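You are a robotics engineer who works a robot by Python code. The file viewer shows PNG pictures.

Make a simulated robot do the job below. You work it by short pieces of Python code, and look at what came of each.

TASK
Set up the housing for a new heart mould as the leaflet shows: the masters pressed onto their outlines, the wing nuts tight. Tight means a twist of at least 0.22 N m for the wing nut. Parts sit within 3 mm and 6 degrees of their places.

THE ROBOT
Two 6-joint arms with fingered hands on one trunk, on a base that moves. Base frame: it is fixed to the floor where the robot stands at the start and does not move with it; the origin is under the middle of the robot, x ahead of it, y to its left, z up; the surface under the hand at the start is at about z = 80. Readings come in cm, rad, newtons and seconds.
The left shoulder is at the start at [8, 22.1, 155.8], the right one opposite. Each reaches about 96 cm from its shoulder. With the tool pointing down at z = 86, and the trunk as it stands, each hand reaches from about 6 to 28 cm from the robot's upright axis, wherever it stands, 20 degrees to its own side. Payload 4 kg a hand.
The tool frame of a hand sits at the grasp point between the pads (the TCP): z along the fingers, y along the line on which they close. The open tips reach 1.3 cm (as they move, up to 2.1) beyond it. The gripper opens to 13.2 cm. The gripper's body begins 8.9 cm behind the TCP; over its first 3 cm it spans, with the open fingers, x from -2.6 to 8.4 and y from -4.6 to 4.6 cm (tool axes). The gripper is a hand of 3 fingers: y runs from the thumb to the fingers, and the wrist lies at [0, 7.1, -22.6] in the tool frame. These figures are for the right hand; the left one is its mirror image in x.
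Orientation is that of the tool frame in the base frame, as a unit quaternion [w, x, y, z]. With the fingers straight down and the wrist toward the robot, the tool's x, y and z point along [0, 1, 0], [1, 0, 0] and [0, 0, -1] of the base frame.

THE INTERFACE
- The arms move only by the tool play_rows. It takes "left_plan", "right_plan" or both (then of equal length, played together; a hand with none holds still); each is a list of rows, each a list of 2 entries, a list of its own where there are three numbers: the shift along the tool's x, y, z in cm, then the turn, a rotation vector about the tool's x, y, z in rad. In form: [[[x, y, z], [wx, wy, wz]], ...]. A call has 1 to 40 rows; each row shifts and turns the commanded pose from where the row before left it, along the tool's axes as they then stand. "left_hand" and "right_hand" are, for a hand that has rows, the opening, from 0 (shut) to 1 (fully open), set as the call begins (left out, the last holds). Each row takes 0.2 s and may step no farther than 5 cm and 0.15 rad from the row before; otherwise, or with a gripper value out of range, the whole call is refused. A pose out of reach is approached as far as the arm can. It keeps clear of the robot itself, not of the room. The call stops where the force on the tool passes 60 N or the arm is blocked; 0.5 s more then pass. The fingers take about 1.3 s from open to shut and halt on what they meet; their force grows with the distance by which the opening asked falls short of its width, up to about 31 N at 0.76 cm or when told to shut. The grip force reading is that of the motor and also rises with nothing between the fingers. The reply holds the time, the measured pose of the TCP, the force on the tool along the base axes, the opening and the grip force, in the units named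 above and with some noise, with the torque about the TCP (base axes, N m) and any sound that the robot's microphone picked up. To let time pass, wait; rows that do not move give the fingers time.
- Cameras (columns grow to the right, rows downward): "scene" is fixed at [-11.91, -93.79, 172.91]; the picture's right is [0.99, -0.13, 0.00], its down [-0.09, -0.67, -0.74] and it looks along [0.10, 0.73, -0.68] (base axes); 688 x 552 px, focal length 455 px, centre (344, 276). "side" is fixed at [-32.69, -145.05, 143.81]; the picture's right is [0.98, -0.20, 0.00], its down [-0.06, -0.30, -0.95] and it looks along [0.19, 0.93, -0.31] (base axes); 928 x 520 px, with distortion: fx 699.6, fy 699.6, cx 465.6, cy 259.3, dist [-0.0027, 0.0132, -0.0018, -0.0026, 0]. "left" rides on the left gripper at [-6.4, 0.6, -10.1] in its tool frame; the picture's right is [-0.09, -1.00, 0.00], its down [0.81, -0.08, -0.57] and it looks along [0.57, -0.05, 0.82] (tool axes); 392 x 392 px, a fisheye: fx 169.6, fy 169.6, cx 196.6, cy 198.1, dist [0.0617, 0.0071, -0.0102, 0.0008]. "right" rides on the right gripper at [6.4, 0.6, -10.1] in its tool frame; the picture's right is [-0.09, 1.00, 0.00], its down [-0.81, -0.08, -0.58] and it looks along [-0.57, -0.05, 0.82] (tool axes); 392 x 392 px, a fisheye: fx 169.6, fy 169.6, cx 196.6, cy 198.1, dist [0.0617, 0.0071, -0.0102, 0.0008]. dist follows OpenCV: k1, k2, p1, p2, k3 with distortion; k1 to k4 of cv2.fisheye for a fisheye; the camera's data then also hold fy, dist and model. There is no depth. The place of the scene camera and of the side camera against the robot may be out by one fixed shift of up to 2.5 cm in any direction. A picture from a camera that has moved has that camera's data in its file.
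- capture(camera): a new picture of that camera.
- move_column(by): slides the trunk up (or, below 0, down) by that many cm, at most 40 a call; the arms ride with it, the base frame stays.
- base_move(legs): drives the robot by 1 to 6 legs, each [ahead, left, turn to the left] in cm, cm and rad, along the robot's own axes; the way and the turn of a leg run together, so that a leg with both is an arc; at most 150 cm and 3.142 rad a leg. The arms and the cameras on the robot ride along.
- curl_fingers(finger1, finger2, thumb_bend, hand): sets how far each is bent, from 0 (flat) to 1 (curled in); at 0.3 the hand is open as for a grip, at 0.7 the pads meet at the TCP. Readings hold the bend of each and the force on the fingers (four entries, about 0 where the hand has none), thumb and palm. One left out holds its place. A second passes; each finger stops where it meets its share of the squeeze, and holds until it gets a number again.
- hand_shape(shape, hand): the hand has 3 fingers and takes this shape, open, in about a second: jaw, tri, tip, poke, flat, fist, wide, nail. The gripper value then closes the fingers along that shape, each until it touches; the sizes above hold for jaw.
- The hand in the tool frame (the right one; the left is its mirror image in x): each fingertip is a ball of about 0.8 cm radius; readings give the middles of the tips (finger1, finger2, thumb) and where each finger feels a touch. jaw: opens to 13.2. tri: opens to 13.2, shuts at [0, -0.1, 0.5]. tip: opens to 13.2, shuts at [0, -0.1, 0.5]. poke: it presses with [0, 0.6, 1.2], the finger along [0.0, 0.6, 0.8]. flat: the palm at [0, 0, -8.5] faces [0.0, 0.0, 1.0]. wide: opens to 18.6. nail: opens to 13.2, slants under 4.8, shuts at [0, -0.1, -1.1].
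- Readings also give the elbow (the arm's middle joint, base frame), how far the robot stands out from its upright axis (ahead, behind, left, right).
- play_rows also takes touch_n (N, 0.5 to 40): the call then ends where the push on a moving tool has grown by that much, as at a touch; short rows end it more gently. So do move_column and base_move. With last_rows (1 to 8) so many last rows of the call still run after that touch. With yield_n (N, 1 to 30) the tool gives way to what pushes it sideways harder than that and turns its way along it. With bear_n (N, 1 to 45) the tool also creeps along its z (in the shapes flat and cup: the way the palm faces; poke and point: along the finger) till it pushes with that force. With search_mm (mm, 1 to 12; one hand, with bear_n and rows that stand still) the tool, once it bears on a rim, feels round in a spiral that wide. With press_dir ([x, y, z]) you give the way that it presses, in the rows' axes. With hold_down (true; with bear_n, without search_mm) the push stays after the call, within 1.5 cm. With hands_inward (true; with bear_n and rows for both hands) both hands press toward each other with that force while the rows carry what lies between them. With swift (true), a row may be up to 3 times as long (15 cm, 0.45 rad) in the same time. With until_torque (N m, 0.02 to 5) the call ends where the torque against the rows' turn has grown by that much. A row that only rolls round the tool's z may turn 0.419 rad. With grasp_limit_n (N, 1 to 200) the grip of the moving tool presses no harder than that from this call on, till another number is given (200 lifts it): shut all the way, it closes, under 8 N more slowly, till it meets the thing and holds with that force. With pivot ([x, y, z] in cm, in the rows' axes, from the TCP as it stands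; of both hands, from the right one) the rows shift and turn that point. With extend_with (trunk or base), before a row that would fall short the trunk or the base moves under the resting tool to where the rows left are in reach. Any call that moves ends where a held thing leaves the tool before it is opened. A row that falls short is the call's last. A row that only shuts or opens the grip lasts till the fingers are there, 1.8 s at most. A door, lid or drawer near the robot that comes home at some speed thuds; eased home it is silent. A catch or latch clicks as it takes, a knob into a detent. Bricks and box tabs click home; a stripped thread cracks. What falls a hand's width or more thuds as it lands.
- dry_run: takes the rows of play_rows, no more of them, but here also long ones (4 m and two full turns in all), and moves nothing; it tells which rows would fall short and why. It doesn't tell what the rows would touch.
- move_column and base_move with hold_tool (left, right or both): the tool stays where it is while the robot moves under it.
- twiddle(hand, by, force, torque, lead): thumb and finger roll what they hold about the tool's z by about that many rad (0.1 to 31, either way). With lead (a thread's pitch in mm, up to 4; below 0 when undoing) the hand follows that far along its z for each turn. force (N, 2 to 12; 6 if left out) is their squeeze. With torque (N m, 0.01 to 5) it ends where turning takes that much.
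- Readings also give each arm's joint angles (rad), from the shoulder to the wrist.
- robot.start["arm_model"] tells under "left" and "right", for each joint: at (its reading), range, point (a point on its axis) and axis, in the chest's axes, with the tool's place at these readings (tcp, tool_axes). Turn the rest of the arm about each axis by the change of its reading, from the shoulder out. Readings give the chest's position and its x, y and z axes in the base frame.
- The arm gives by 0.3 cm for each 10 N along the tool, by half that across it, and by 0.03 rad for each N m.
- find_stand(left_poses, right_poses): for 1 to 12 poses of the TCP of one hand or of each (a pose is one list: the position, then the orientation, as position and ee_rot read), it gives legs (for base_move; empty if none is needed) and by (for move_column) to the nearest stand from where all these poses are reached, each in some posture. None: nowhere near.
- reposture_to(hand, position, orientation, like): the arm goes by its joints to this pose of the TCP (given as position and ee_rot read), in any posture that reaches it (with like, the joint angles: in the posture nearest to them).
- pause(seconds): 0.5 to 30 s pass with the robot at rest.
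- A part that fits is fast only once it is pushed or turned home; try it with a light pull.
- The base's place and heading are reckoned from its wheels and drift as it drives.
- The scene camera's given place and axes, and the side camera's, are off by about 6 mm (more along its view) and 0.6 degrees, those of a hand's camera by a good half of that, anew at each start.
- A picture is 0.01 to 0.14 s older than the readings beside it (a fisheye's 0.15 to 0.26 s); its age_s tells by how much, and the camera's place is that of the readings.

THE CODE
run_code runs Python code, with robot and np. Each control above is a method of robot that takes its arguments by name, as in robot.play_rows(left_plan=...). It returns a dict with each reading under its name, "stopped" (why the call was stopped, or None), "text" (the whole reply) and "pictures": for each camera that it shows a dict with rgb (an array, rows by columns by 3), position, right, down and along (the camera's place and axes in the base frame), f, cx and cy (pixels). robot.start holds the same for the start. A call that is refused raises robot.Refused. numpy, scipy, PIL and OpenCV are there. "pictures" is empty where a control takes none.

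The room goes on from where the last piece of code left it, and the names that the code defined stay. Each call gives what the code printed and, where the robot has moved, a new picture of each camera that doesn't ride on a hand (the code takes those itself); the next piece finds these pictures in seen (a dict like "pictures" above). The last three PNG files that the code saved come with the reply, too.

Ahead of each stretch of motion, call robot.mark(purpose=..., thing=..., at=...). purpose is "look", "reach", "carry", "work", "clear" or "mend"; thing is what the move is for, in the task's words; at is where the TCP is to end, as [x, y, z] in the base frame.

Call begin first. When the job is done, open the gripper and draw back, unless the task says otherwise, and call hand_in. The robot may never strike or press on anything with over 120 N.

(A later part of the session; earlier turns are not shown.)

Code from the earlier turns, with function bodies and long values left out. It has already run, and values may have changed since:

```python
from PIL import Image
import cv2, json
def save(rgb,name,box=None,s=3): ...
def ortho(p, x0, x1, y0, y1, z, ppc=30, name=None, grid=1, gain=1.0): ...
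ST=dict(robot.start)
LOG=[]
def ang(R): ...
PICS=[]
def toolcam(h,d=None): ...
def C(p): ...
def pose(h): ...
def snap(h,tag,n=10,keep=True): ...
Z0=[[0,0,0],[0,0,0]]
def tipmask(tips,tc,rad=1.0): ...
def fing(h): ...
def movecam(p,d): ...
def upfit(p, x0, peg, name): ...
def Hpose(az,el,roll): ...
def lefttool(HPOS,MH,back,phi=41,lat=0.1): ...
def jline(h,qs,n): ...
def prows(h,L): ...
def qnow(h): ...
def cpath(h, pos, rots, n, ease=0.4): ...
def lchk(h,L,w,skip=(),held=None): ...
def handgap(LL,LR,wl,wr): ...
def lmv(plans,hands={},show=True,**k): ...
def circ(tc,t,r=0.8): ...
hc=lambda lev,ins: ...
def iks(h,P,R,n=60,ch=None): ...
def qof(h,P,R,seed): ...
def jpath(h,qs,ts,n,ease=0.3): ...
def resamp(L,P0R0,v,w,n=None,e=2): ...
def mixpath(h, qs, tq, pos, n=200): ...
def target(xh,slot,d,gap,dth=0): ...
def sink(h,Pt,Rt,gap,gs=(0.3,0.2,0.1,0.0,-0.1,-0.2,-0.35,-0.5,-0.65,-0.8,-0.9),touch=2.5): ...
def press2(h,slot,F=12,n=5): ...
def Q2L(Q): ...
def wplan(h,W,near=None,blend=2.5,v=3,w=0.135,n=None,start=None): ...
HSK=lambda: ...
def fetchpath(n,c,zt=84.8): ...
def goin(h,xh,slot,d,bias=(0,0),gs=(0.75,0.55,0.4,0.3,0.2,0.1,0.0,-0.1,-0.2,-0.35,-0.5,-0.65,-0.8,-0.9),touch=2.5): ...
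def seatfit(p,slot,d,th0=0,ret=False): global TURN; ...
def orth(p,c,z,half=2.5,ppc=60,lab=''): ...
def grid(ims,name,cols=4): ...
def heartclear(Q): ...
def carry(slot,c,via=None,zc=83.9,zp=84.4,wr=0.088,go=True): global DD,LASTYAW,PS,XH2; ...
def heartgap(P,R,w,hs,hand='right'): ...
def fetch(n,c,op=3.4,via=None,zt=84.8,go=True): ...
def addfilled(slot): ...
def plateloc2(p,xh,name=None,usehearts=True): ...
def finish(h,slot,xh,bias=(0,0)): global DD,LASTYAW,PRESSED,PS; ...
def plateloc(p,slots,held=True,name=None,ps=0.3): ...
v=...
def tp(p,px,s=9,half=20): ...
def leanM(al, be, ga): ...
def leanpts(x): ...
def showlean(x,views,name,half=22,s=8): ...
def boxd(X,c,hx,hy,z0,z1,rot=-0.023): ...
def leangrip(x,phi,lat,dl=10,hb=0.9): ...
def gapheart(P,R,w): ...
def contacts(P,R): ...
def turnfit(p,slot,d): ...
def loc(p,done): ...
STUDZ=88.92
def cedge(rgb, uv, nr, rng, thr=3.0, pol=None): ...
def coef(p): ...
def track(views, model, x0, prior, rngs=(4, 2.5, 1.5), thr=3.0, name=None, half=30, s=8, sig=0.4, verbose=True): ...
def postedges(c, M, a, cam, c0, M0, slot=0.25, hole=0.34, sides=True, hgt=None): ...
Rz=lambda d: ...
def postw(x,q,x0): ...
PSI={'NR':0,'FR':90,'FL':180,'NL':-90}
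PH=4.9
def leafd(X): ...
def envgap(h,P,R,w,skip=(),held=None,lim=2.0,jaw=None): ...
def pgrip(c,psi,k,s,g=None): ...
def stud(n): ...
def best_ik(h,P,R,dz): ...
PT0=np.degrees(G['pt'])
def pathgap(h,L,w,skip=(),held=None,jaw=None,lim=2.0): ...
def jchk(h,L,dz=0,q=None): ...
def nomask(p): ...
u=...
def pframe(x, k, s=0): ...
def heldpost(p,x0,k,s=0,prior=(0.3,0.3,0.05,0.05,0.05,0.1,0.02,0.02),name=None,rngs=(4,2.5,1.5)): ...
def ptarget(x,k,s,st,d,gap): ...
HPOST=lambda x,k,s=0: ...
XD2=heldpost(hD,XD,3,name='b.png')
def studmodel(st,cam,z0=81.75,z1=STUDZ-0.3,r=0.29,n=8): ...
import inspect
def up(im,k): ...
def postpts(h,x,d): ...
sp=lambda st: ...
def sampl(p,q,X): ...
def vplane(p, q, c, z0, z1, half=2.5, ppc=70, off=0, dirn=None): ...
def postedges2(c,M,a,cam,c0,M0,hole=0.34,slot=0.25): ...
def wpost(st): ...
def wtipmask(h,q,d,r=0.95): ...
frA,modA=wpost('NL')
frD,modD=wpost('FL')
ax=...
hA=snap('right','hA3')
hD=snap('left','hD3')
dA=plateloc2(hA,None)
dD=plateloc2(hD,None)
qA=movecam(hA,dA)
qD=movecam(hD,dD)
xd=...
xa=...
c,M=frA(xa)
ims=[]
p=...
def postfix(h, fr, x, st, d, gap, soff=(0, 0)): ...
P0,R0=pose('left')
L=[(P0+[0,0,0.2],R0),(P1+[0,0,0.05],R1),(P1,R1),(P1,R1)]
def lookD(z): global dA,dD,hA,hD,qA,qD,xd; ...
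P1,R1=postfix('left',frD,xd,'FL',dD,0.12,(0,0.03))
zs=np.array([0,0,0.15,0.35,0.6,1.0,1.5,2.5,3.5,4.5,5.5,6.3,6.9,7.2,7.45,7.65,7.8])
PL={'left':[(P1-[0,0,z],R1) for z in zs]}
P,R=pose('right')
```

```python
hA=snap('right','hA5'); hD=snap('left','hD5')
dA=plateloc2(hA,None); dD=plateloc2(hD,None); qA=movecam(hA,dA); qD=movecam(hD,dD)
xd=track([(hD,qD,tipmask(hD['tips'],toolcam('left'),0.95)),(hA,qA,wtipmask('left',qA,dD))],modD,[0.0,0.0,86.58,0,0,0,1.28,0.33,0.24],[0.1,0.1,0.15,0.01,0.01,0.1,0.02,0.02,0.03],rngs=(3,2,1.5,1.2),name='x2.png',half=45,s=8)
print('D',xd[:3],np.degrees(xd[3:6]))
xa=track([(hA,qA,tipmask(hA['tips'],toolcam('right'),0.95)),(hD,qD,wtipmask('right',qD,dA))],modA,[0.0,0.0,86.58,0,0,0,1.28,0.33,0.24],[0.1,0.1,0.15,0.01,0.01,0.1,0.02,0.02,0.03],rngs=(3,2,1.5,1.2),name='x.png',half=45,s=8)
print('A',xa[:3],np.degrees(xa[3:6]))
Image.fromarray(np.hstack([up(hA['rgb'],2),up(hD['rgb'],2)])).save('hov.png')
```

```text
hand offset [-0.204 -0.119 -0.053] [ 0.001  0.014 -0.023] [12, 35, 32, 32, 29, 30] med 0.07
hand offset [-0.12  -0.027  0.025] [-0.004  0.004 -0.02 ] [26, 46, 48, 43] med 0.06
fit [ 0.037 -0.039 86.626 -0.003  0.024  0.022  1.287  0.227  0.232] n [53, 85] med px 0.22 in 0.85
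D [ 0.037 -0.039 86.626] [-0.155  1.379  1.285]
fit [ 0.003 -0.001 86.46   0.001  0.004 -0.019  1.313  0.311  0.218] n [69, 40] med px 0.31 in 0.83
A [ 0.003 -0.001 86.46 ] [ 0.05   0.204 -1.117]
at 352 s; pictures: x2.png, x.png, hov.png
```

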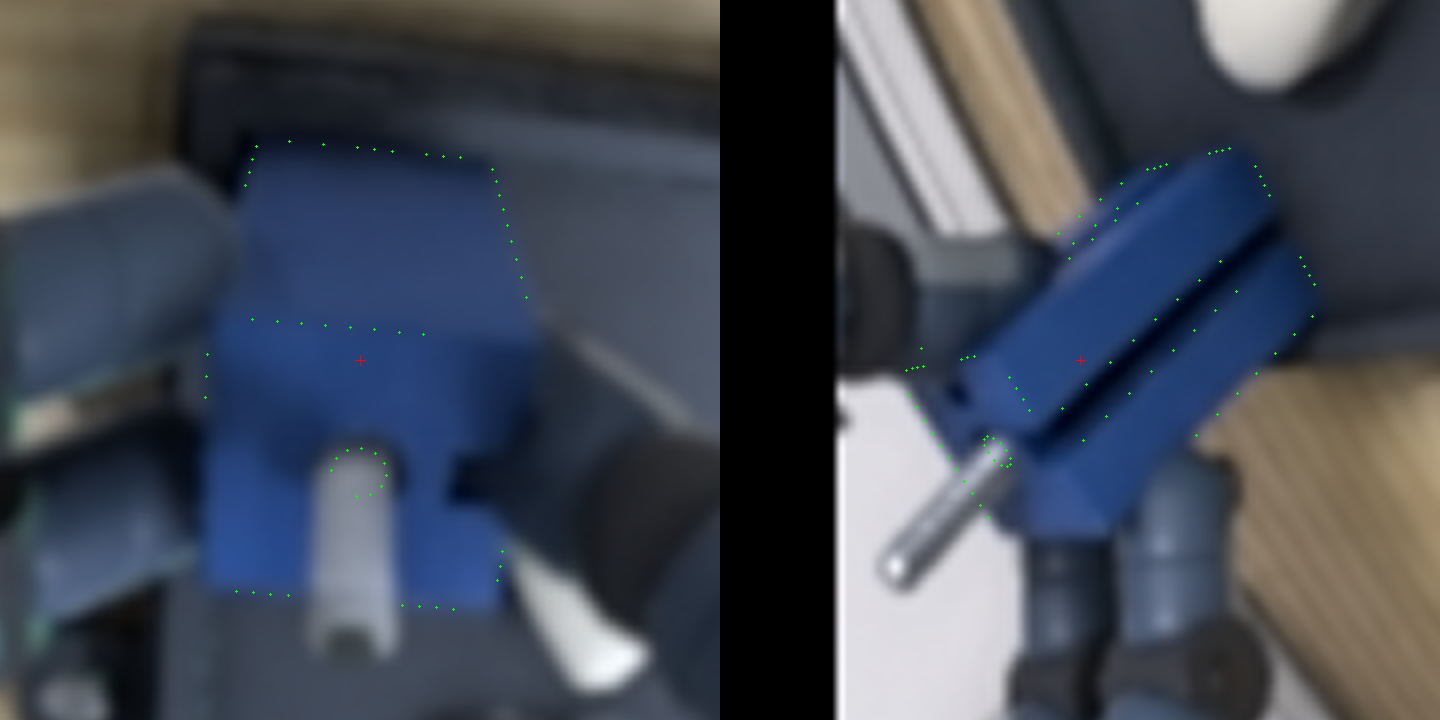

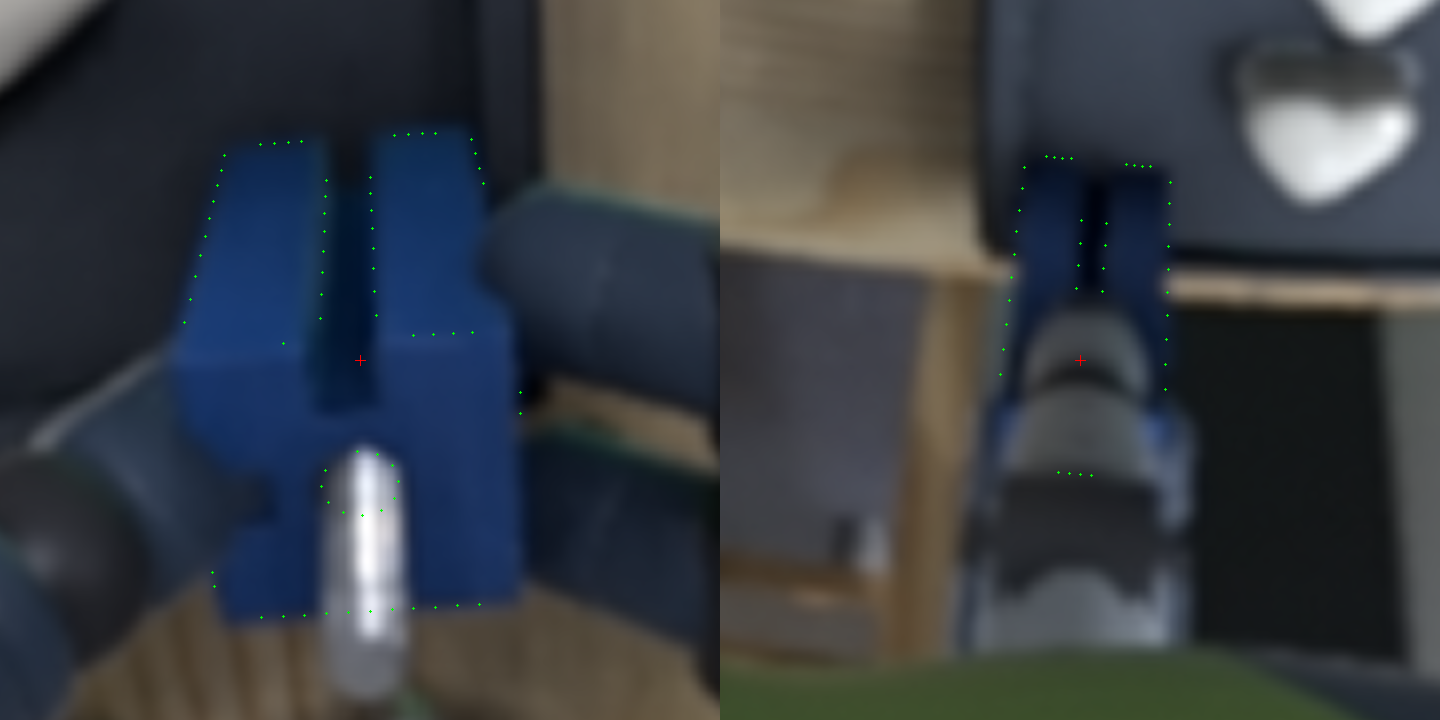

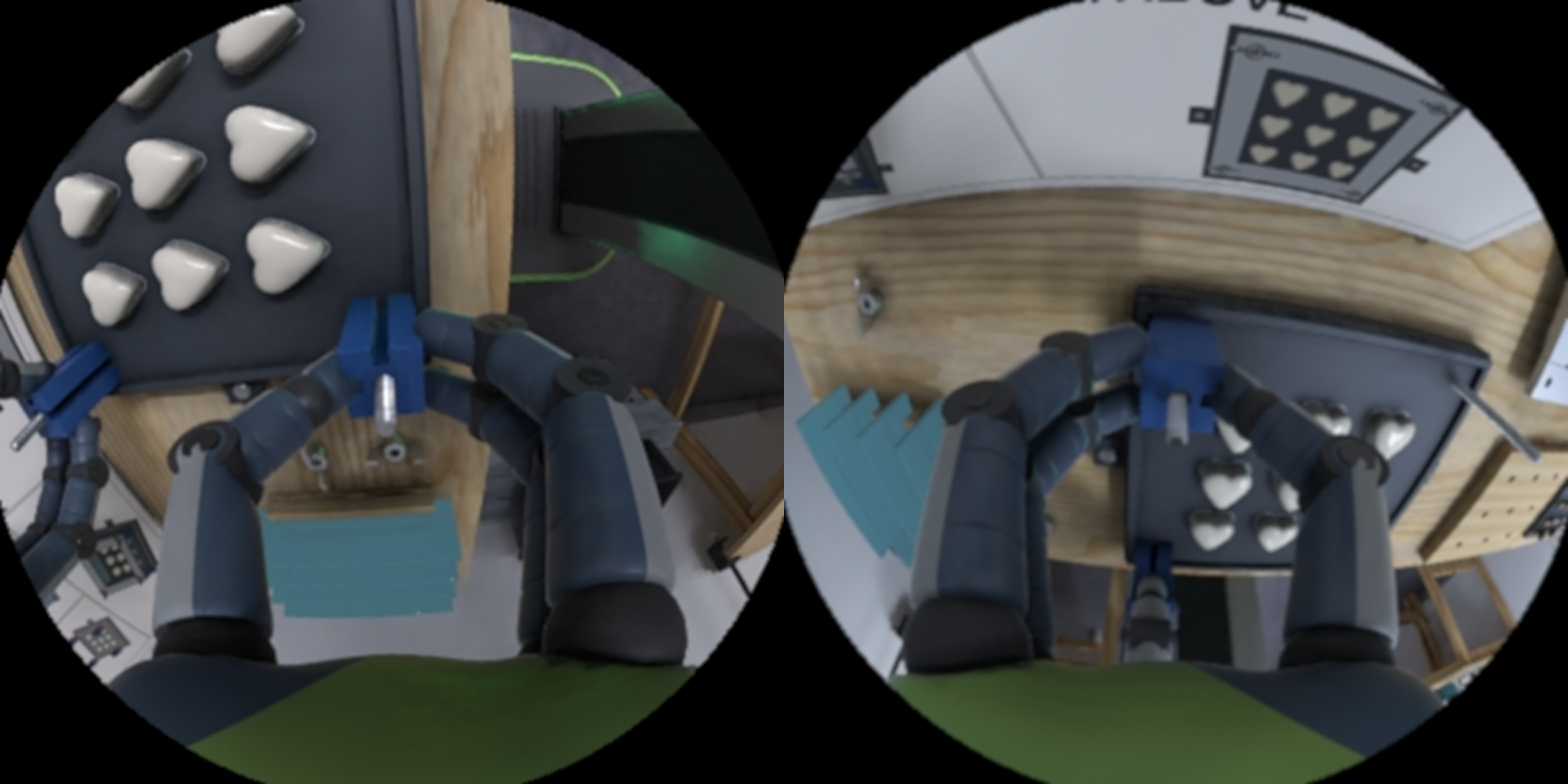

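```python
robot.mark(purpose='clear',thing='corner posts',at=[47.2,7.6,91.5])
r=lmv({'left':[Z0]*2 if isinstance(Z0[0][0],(int,float)) else Z0*2,'right':[Z0]*2 if isinstance(Z0[0][0],(int,float)) else Z0*2},{'left':0.33,'right':0.33},grasp_limit_n=30); fing('right'); fing('left'); print(Z0)
```

```text
t=355.1 stopped=None
 left [47.17   7.451 85.835 89.896  1.445 -3.906] F=[ 0.3 -0.4  0.2] T=[0.01 0.   0.  ] w=7.10 gf=0.0
 right [ 30.437   7.187  86.005 179.929   2.142  -0.064] F=[-0.3  0.2  0.2] T=[ 0.01  0.   -0.01] w=4.31 gf=0.0
 ff [0.0, 0.0, 0.0, 0.1, 0.0, 0.0] tips [[1.2, 3.04, 0.45], [-1.22, 2.98, 0.44], [0.01, -3.15, 0.43]] [] []
 ff [0.1, 0.1, 0.1, 0.0, 0.0, 0.0] tips [[-1.16, 2.86, 0.55], [1.14, 3.02, 0.5], [-0.04, -5.92, 0.35]] [] []
[[0, 0, 0], [0, 0, 0]]
at 355 s; pictures: scene, side
```

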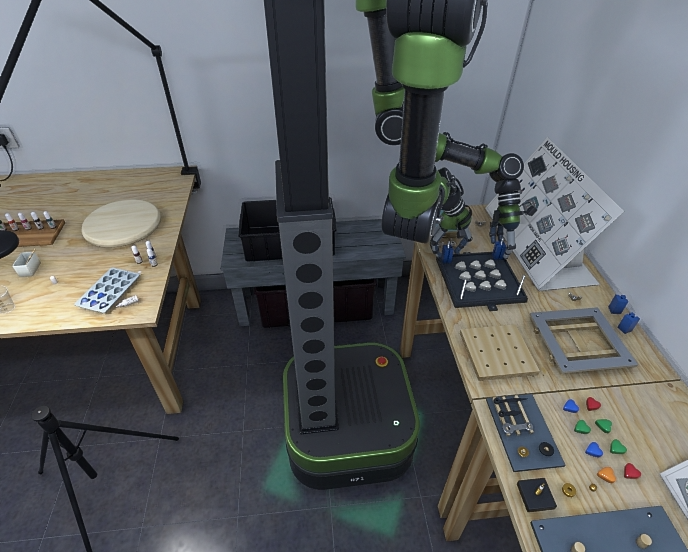

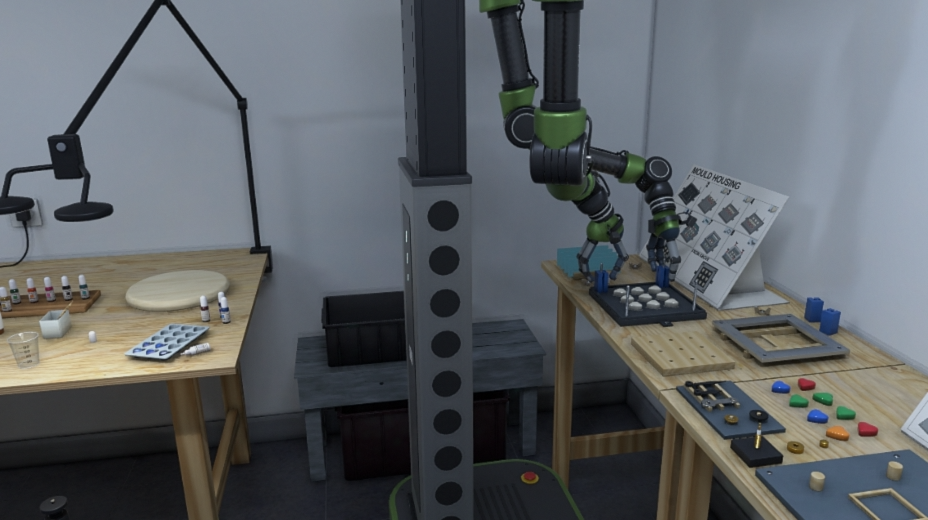

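```python
print(ST['text']); print([l for l in LOG[-2]['text'].split('\n') if l.startswith('robot x') or l.startswith('chest')])
hA=snap('right','hA6'); hD=snap('left','hD6')
dA=plateloc2(hA,None); dD=plateloc2(hD,None); qA=movecam(hA,dA); qD=movecam(hD,dD)
xd=track([(hD,qD,tipmask(hD['tips'],toolcam('left'),0.95)),(hA,qA,wtipmask('left',qA,dD))],modD,[0.0,0.0,86.55,0,0,0,1.28,0.33,0.24],[0.1,0.1,0.15,0.01,0.01,0.1,0.02,0.02,0.03],rngs=(3,2,1.5,1.2),name='x2.png',half=45,s=8)
print('D',xd[:3],np.degrees(xd[3:6]))
xa=track([(hA,qA,tipmask(hA['tips'],toolcam('right'),0.95)),(hD,qD,wtipmask('right',qD,dA))],modA,[0.0,0.0,86.55,0,0,0,1.28,0.33,0.24],[0.1,0.1,0.15,0.01,0.01,0.1,0.02,0.02,0.03],rngs=(3,2,1.5,1.2),name='x.png',half=45,s=8)
print('A',xa[:3],np.degrees(xa[3:6]))
Image.fromarray(np.hstack([up(hA['rgb'],2),up(hD['rgb'],2)])).save('hov.png')
```

```text
t: 355.1
left_position: [47.09, 7.38, 85.87]
left_ee_rot: [0.035, 0.002, 0.999, 0.013]
left_contact_force: [0.3, -0.4, 0.2]
left_mean force: [0.39, 13.19, 1.24]
left_wrist_torque: [0.01, 0.0, 0.0]
left_width: 7.1
left_finger_force: 0.0
left_shape: jaw
left_bend: [0.57, 0.57, 0.4]
left_finger forces: [0.1, 0.1, 0.1, 0.0, 0.0, 0.0]
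left_fingertips: [[-1.16, 2.86, 0.55], [1.14, 3.02, 0.5], [-0.04, -5.92, 0.35]]
left_joint angles: [-0.213, 0.066, 0.0, 1.239, 0.703, -1.18, 1.52]
left_elbow: [14.42, 20.62, 121.14]
right_position: [30.45, 7.3, 85.91]
right_ee_rot: [-0.013, -0.706, 0.708, 0.013]
right_contact_force: [-0.3, 0.2, 0.2]
right_mean force: [-7.53, 1.45, 1.31]
right_wrist_torque: [0.01, 0.0, -0.01]
right_width: 4.31
right_finger_force: 0.0
right_shape: jaw
right_bend: [0.57, 0.57, 0.57]
right_finger forces: [0.0, 0.0, 0.0, 0.1, 0.0, 0.0]
right_fingertips: [[1.2, 3.04, 0.45], [-1.22, 2.98, 0.44], [0.01, -3.15, 0.43]]
right_joint angles: [-1.072, -0.07, 0.0, 1.398, -0.66, -1.077, -1.822]
right_elbow: [8.39, -21.13, 120.83]
left joints allow a turn about the tool's z of: [2.967, -1.047]
right joints allow a turn about the tool's z of: [0.524, -0.698]
trunk travel left (down, up): [-83.6, 0.4]
robot x, y, heading: [-0.24, -0.19, -0.002]
stands out: [55.2, 29.0, 30.6, 31.8]
chest position: [0.25, 0.02, 158.3]
chest axes: [[1.0, -0.002, -0.0017], [0.002, 1.0, 0.0], [0.0017, 0.0, 1.0]]
['robot x, y, heading: [-0.24, -0.15, -0.0]', 'chest position: [0.31, 0.14, 158.32]', 'chest axes: [[1.0, 0.0, -0.0016], [0.0, 1.0, -0.0007], [0.0016, 0.0007, 1.0]]']
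hand offset [-0.07  -0.17  -0.084] [ 0.004  0.024 -0.028] [19, 35, 32, 32, 30, 28] med 0.09
hand offset [-0.048 -0.205 -0.008] [-0.001 -0.005 -0.007] [38, 47, 38, 49, 44] med 0.07
fit [-0.113 -0.003 86.593 -0.006 -0.    -0.069  1.287  0.329  0.241] n [72, 110] med px 0.21 in 0.85
D [-0.113 -0.003 86.593] [-0.321 -0.002 -3.974]
fit [ 0.044  0.004 86.458 -0.004 -0.002 -0.009  1.315  0.324  0.227] n [90, 50] med px 0.21 in 0.9
A [ 0.044  0.004 86.458] [-0.255 -0.11  -0.543]
at 355 s; pictures: x2.png, x.png, hov.png
```

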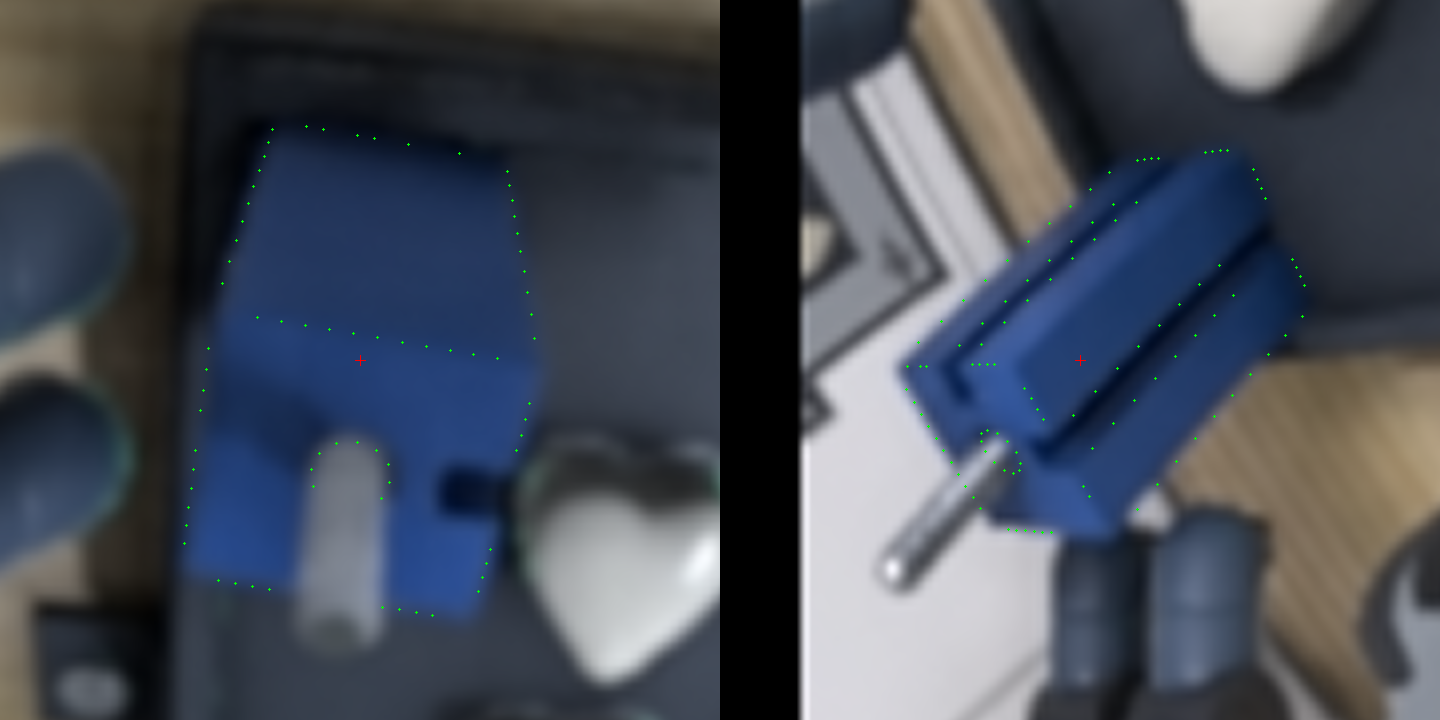

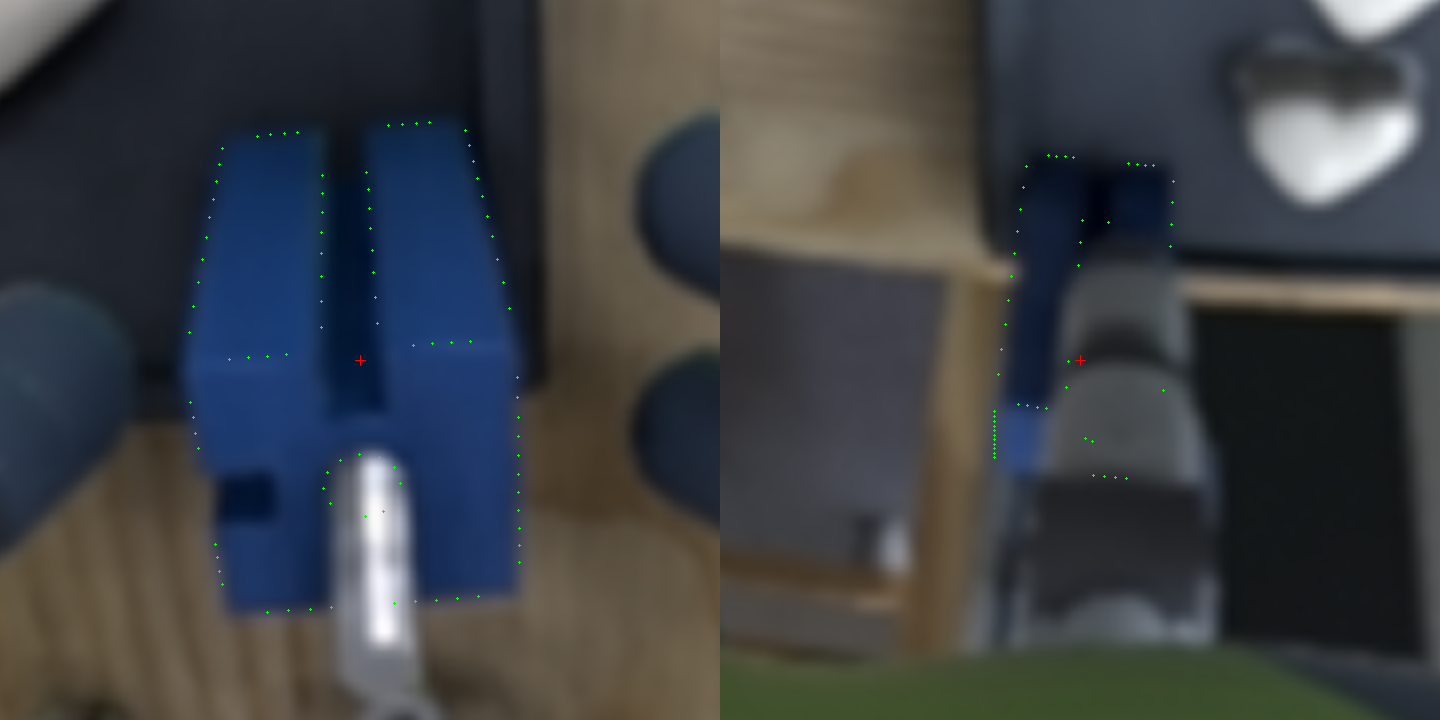

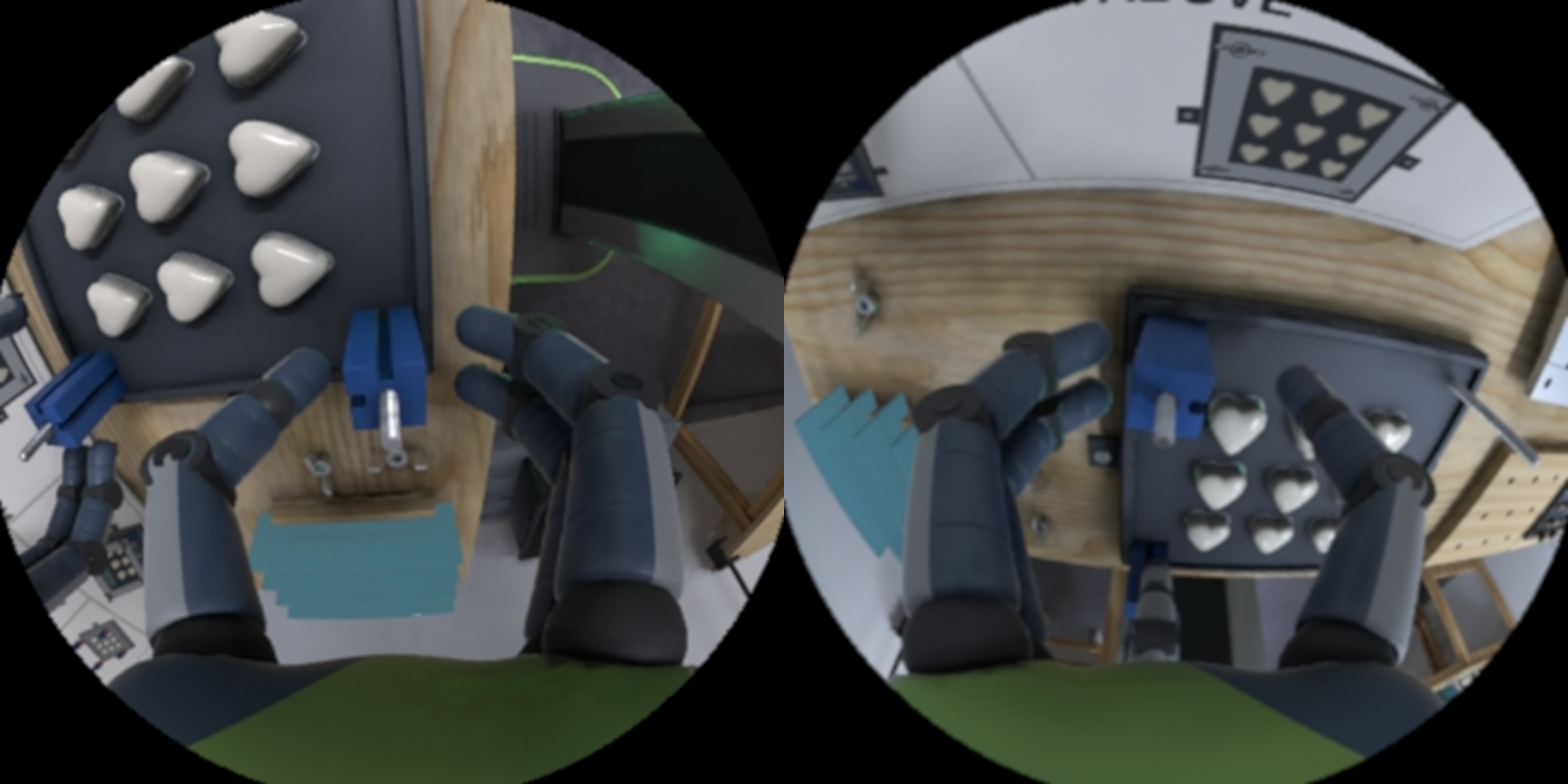

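```python
print([(i,p['tag'],p.get('hand'),np.round(p['tcp'][0],1).tolist(),np.round(ang(p['tcp'][1]),0).tolist()) for i,p in enumerate(PICS) if p.get('hand')=='left' or i>len(PICS)-22][-45:])
sel=[p for p in PICS if p['tag'] in('wait','overD','overD2')]
grid([up(p['rgb'],2) for p in sel][:4],'x.png',2)
```

```text
[(0, 'start', 'left', [56.9, 39.8, 94.2], [0.0, -0.0, 0.0]), (2, 'leaflet', 'left', [49.7, 22.3, 99.1], [-90.0, 0.0, 15.0]), (7, 'park', 'left', [46.2, 27.0, 102.1], [-90.0, 0.0, 8.0]), (12, 'ho1', 'left', [37.2, 1.7, 96.8], [25.0, 19.0, -90.0]), (13, 'wait', 'left', [36.0, 23.0, 93.0], [-115.0, 0.0, -0.0]), (16, 'slotML', 'left', [38.7, 3.6, 83.3], [-143.0, 0.0, -0.0]), (17, 'overD', 'left', [47.0, 17.6, 92.5], [-72.0, 5.0, 0.0]), (32, 'inNM2', 'right', [34.1, -0.9, 81.9], [125.0, 1.0, 3.0]), (33, 'inNM3', 'right', [34.2, -0.5, 81.9], [124.0, 0.0, 1.0]), (34, 'inNM4', 'right', [34.3, -0.6, 82.1], [123.0, 0.0, 1.0]), (35, 'inNM5', 'right', [34.2, -0.5, 82.2], [118.0, 0.0, 1.0]), (36, 'inNM6', 'right', [34.3, -0.5, 82.1], [118.0, 1.0, 1.0]), (37, 'overA', 'right', [54.0, -11.9, 91.5], [144.0, -0.0, 0.0]), (38, 'overD2', 'left', [47.0, 17.6, 92.4], [-72.0, 5.0, 0.0]), (39, 'atA', 'right', [54.3, -11.8, 84.4], [144.0, -0.0, -0.0]), (40, 'atD', 'left', [47.9, 17.0, 84.4], [-71.0, 0.0, 0.0]), (41, 'gripA', 'right', [54.2, -11.9, 84.5], [144.0, -0.0, -0.0]), (42, 'gripD', 'left', [47.9, 17.1, 84.4], [-71.0, 0.0, 0.0]), (43, 'hovNL', 'right', [30.6, 7.7, 93.9], [180.0, 0.0, -1.0]), (44, 'hovFL', 'left', [47.1, 7.4, 93.8], [87.0, 1.0, -1.0]), (45, 'hA2', 'right', [30.6, 7.6, 93.4], [176.0, 2.0, -0.0]), (46, 'hD2', 'left', [47.1, 7.4, 93.4], [87.0, 2.0, 1.0]), (47, 'hA3', 'right', [30.5, 7.7, 92.8], [180.0, 2.0, 0.0]), (48, 'hD3', 'left', [47.1, 7.4, 93.1], [88.0, 2.0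, 1.0]), (49, 'hA5', 'right', [30.5, 7.7, 86.0], [180.0, 2.0, 0.0]), (50, 'hD5', 'left', [47.2, 7.6, 85.9], [90.0, 1.0, -4.0]), (51, 'hA6', 'right', [30.4, 7.2, 86.0], [180.0, 2.0, -0.0]), (52, 'hD6', 'left', [47.2, 7.5, 85.8], [90.0, 1.0, -4.0])]
at 355 s; pictures: x.png
```

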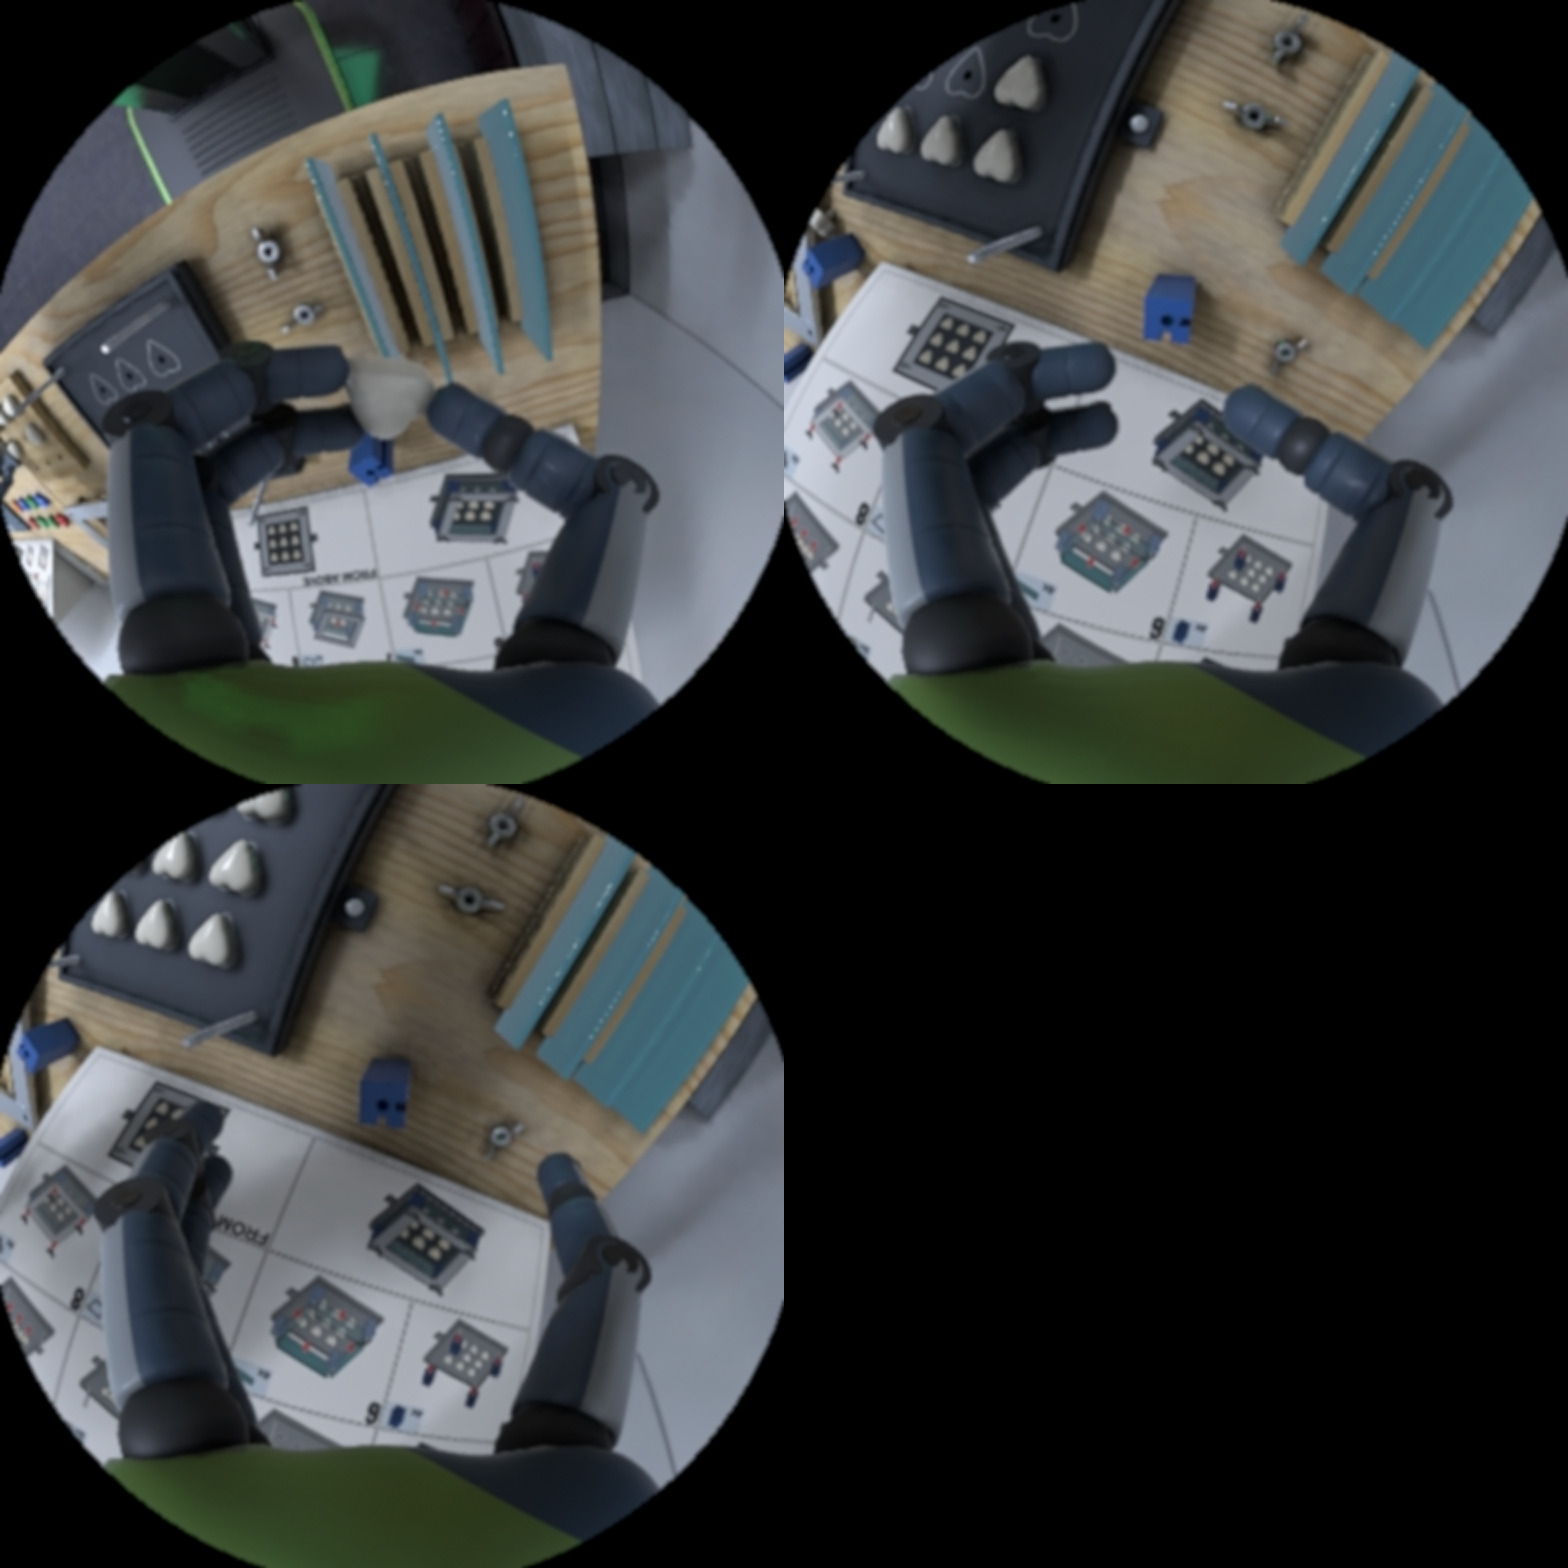

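```python
pw=PICS[13]; print(C(pw)['position'])
im=ortho(C(pw),25,45,17,35,85.4,60,name='x.png',grid=2) if 'grid' in inspect.signature(ortho).parameters else None
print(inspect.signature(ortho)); save(pw['rgb'],'x2.png',(140,40,290,200),8)
```

```text
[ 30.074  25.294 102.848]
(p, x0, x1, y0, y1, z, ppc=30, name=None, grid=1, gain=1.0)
at 355 s; pictures: x.png, x2.png
```

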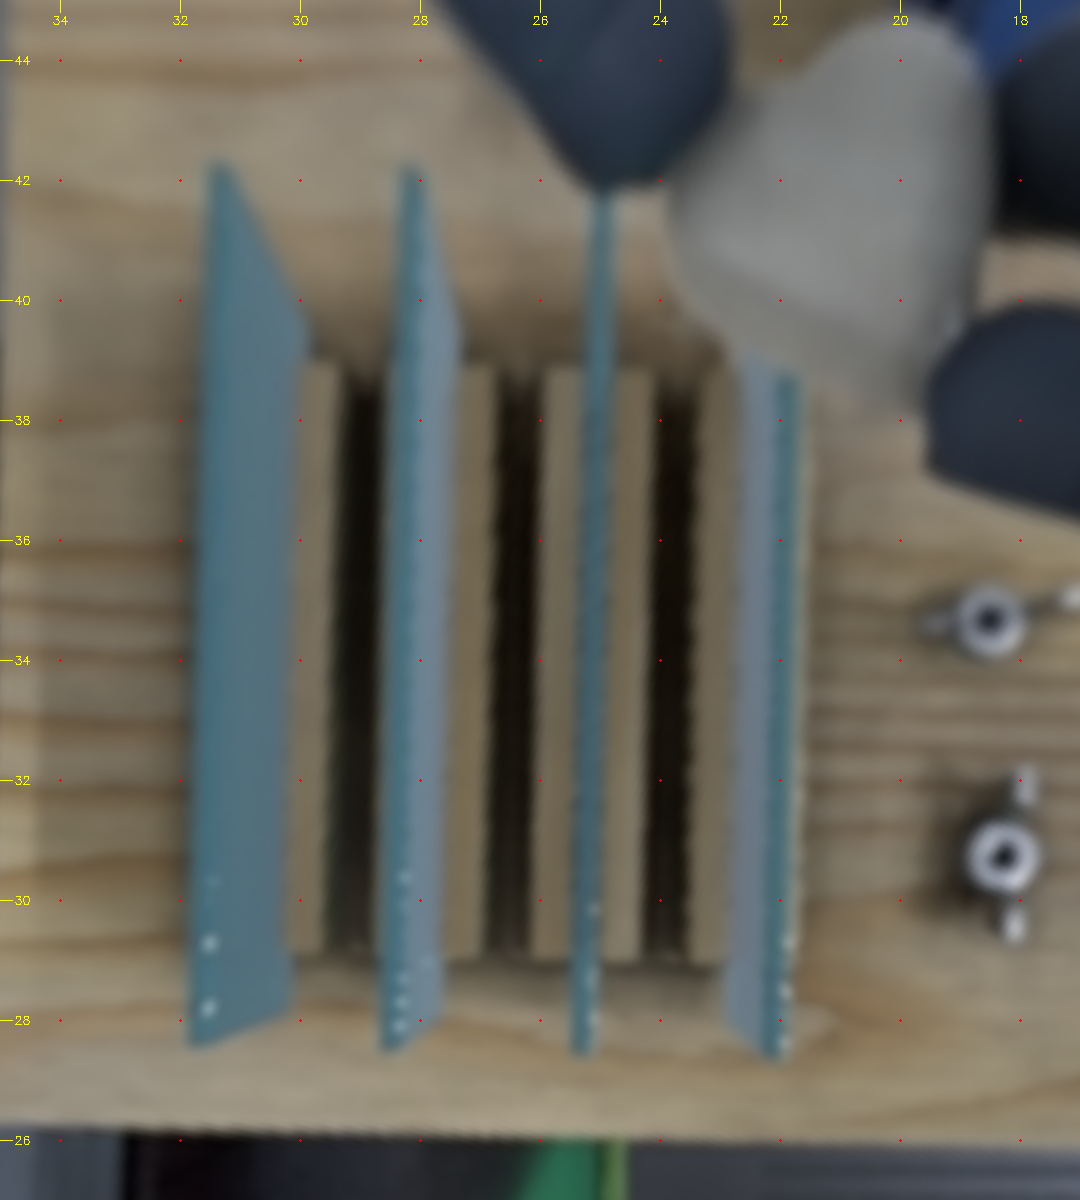

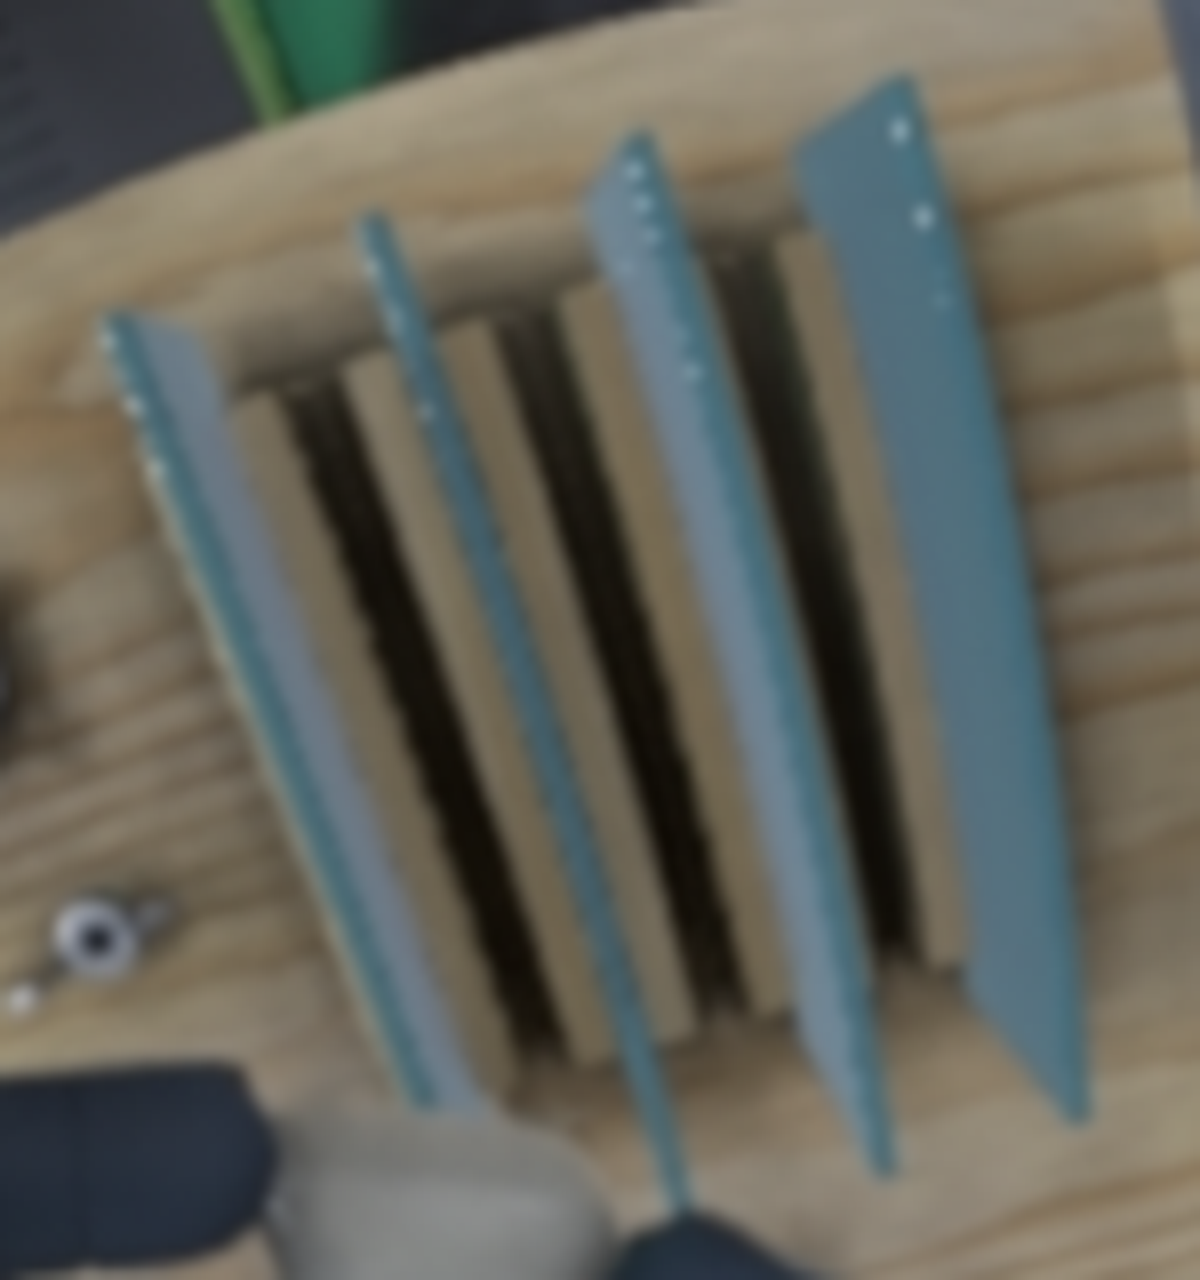

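```python
def prof(p,q,A,B,n,half=0.8,m=40,ch=None):
    # mean profile across the line A-B along the direction n
    u=np.linspace(-half,half,161); t=np.linspace(0,1,m)[:,None,None]
    X=np.array(A)*(1-t)+np.array(B)*t+u[None,:,None]*np.array(n); return u,sampl(p,q,X).mean(0)
def lin(v): return (np.clip(v,0,255)/255)**2.2
import matplotlib; matplotlib.use('Agg'); import matplotlib.pyplot as plt
fig,ax=plt.subplots(2,3,figsize=(15,9)); ax=ax.ravel()
qw=C(pw)
for a,(A,B) in zip(ax,[((27.7,25.31,85.4),(28.6,25.29,85.4)),((30,25.25,85.4),(37,25.06,85.4)),((39.5,24.99,85.4),(41.3,24.95,85.4))]):
    u,v=prof(pw,qw,A,B,(0,1,0)); [a.plot(u,v[:,k],c) for k,c in enumerate('rgb')]; a.grid()
p=PICS[52]; c,M=frD(xd)
u,v=prof(p,qD,c+M@[0,0.85,0],c+M@[0,1.05,0],M[:,0]); [ax[3].plot(u,v[:,k],cc) for k,cc in enumerate('rgb')]; ax[3].grid()
u,v=prof(p,qD,c+M@[0.85,0,0],c+M@[1.05,0,0],M[:,1]); [ax[4].plot(u,v[:,k],cc) for k,cc in enumerate('rgb')]; ax[4].grid()
u,v=prof(p,qD,c+M@[-0.05,0.9,0],c+M@[0.05,0.9,0],M[:,1]); [ax[5].plot(u+0.9,v[:,k],cc) for k,cc in enumerate('rgb')]; ax[5].grid()
plt.tight_layout(); plt.savefig('x.png',dpi=90)
def topview(p,q,c,M,half=1.8,ppc=150):
    g=np.arange(-half,half,1/ppc); U,V=np.meshgrid(-g,-g); im=sampl(p,q,c+V[...,None]*M[:,0]+U[...,None]*M[:,1]); im=np.clip((im-im.min())*255/(np.percentile(im,97)-im.min()),0,255).astype(np.uint8).copy()
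    for a in np.arange(-1.5,1.6,0.25):
        for b in np.arange(-1.5,1.6,0.25): cv2.circle(im,(int((half-b)*ppc),int((half-a)*ppc)),1,(255,255,0) if (a*2)%1==0 and (b*2)%1==0 else (255,0,0),-1)
    return im
cs=[]
for i in(46,48):
    p=PICS[i]; x=heldpost(p,XD2 if i==46 else np.r_[0.3,-0.25,-0.7,0,0.05,0.03,1.28,0.32],3); c_,M_=pframe(x,3); cs.append(topview(p,toolcam('left'),c_,M_))
cs.append(topview(PICS[52],qD,c,M)); cs.append(topview(PICS[51],qA,*frA(xa))); grid(cs,'x2.png',2)
```

```text
Traceback (most recent call last):
  File "code190", line 6, in <module>
    import matplotlib; matplotlib.use('Agg'); import matplotlib.pyplot as plt
    ^^^^^^^^^^^^^^^^^
ModuleNotFoundError: No module named 'matplotlib'
at 355 s; pictures: none, as the robot has not moved
```

```python
def plot(u,V,lab='',w=500,h=360,step=0.1):
    im=np.full((h,w,3),255,np.uint8); V=np.atleast_2d(V.T).T; lo,hi=V.min(),V.max(); fx=lambda a:((a-u[0])/(u[-1]-u[0])*(w-1))
    for g in np.arange(np.ceil(u[0]/step),u[-1]/step+1e-6):
        x=int(fx(g*step)); cv2.line(im,(x,0),(x,h),(220,220,220) if g%5 else (150,150,150),1)
        if g%2==0: cv2.putText(im,'%.1f'%(g*step),(x-12,h-4),0,0.35,(0,0,0),1)
    for k in range(V.shape[1]): cv2.polylines(im,[np.c_[fx(u),(h-25)-(V[:,k]-lo)/(hi-lo+1e-9)*(h-45)].round().astype(np.int32)],False,[(220,0,0),(0,160,0),(0,0,220),(0,0,0)][k%4],1,cv2.LINE_AA)
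    cv2.putText(im,lab+' %.0f..%.0f'%(lo,hi),(4,12),0,0.45,(0,0,0),1); return im
qw=C(pw); G_=[]
for A,B in [((27.7,25.31,85.4),(28.6,25.29,85.4)),((30,25.25,85.4),(37,25.06,85.4)),((39.5,24.99,85.4),(41.3,24.95,85.4))]:
    G_.append(plot(*prof(pw,qw,A,B,(0,1,0)),'wall'))
p=PICS[52]; c,M=frD(xd)
G_.append(plot(*prof(p,qD,c+M@[0,0.85,0],c+M@[0,1.05,0],M[:,0]),'slot2'))
G_.append(plot(*prof(p,qD,c+M@[0.85,0,0],c+M@[1.05,0,0],M[:,1]),'slot1'))
u,v=prof(p,qD,c+M@[-0.05,0.9,0],c+M@[0.05,0.9,0],M[:,1]); G_.append(plot(u+0.9,v,'depth'))
grid(G_,'x.png',3)
def topview(p,q,c,M,half=1.8,ppc=150):
    g=np.arange(-half,half,1/ppc); U,V=np.meshgrid(-g,-g); im=sampl(p,q,c+V[...,None]*M[:,0]+U[...,None]*M[:,1]); im=np.clip((im-im.min())*255/(np.percentile(im,97)-im.min()),0,255).astype(np.uint8).copy()
    for a in np.arange(-1.5,1.6,0.25):
        for b in np.arange(-1.5,1.6,0.25): cv2.circle(im,(int((half-b)*ppc),int((half-a)*ppc)),1,(255,255,0) if (a*2)%1==0 and (b*2)%1==0 else (255,0,0),-1)
    return im
cs=[]
for i in(46,48):
    p=PICS[i]; x=heldpost(p,XD2 if i==46 else np.r_[0.3,-0.25,-0.7,0,0.05,0.03,1.28,0.32],3); c_,M_=pframe(x,3); cs.append(topview(p,toolcam('left'),c_,M_))
cs.append(topview(PICS[52],qD,c,M)); cs.append(topview(PICS[51],qA,*frA(xa))); grid(cs,'x2.png',2)
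```

```text
left top [ 0.059 -0.01  -0.713] bottom [-0.033 -0.171  4.183] turn deg [1.902 1.042 1.977] [1.287 0.301]
left top [ 0.121 -0.266 -0.71 ] bottom [ 0.298 -0.472  4.182] turn deg [ 2.369 -2.109  1.769] [1.289 0.312]
at 355 s; pictures: x.png, x2.png
```

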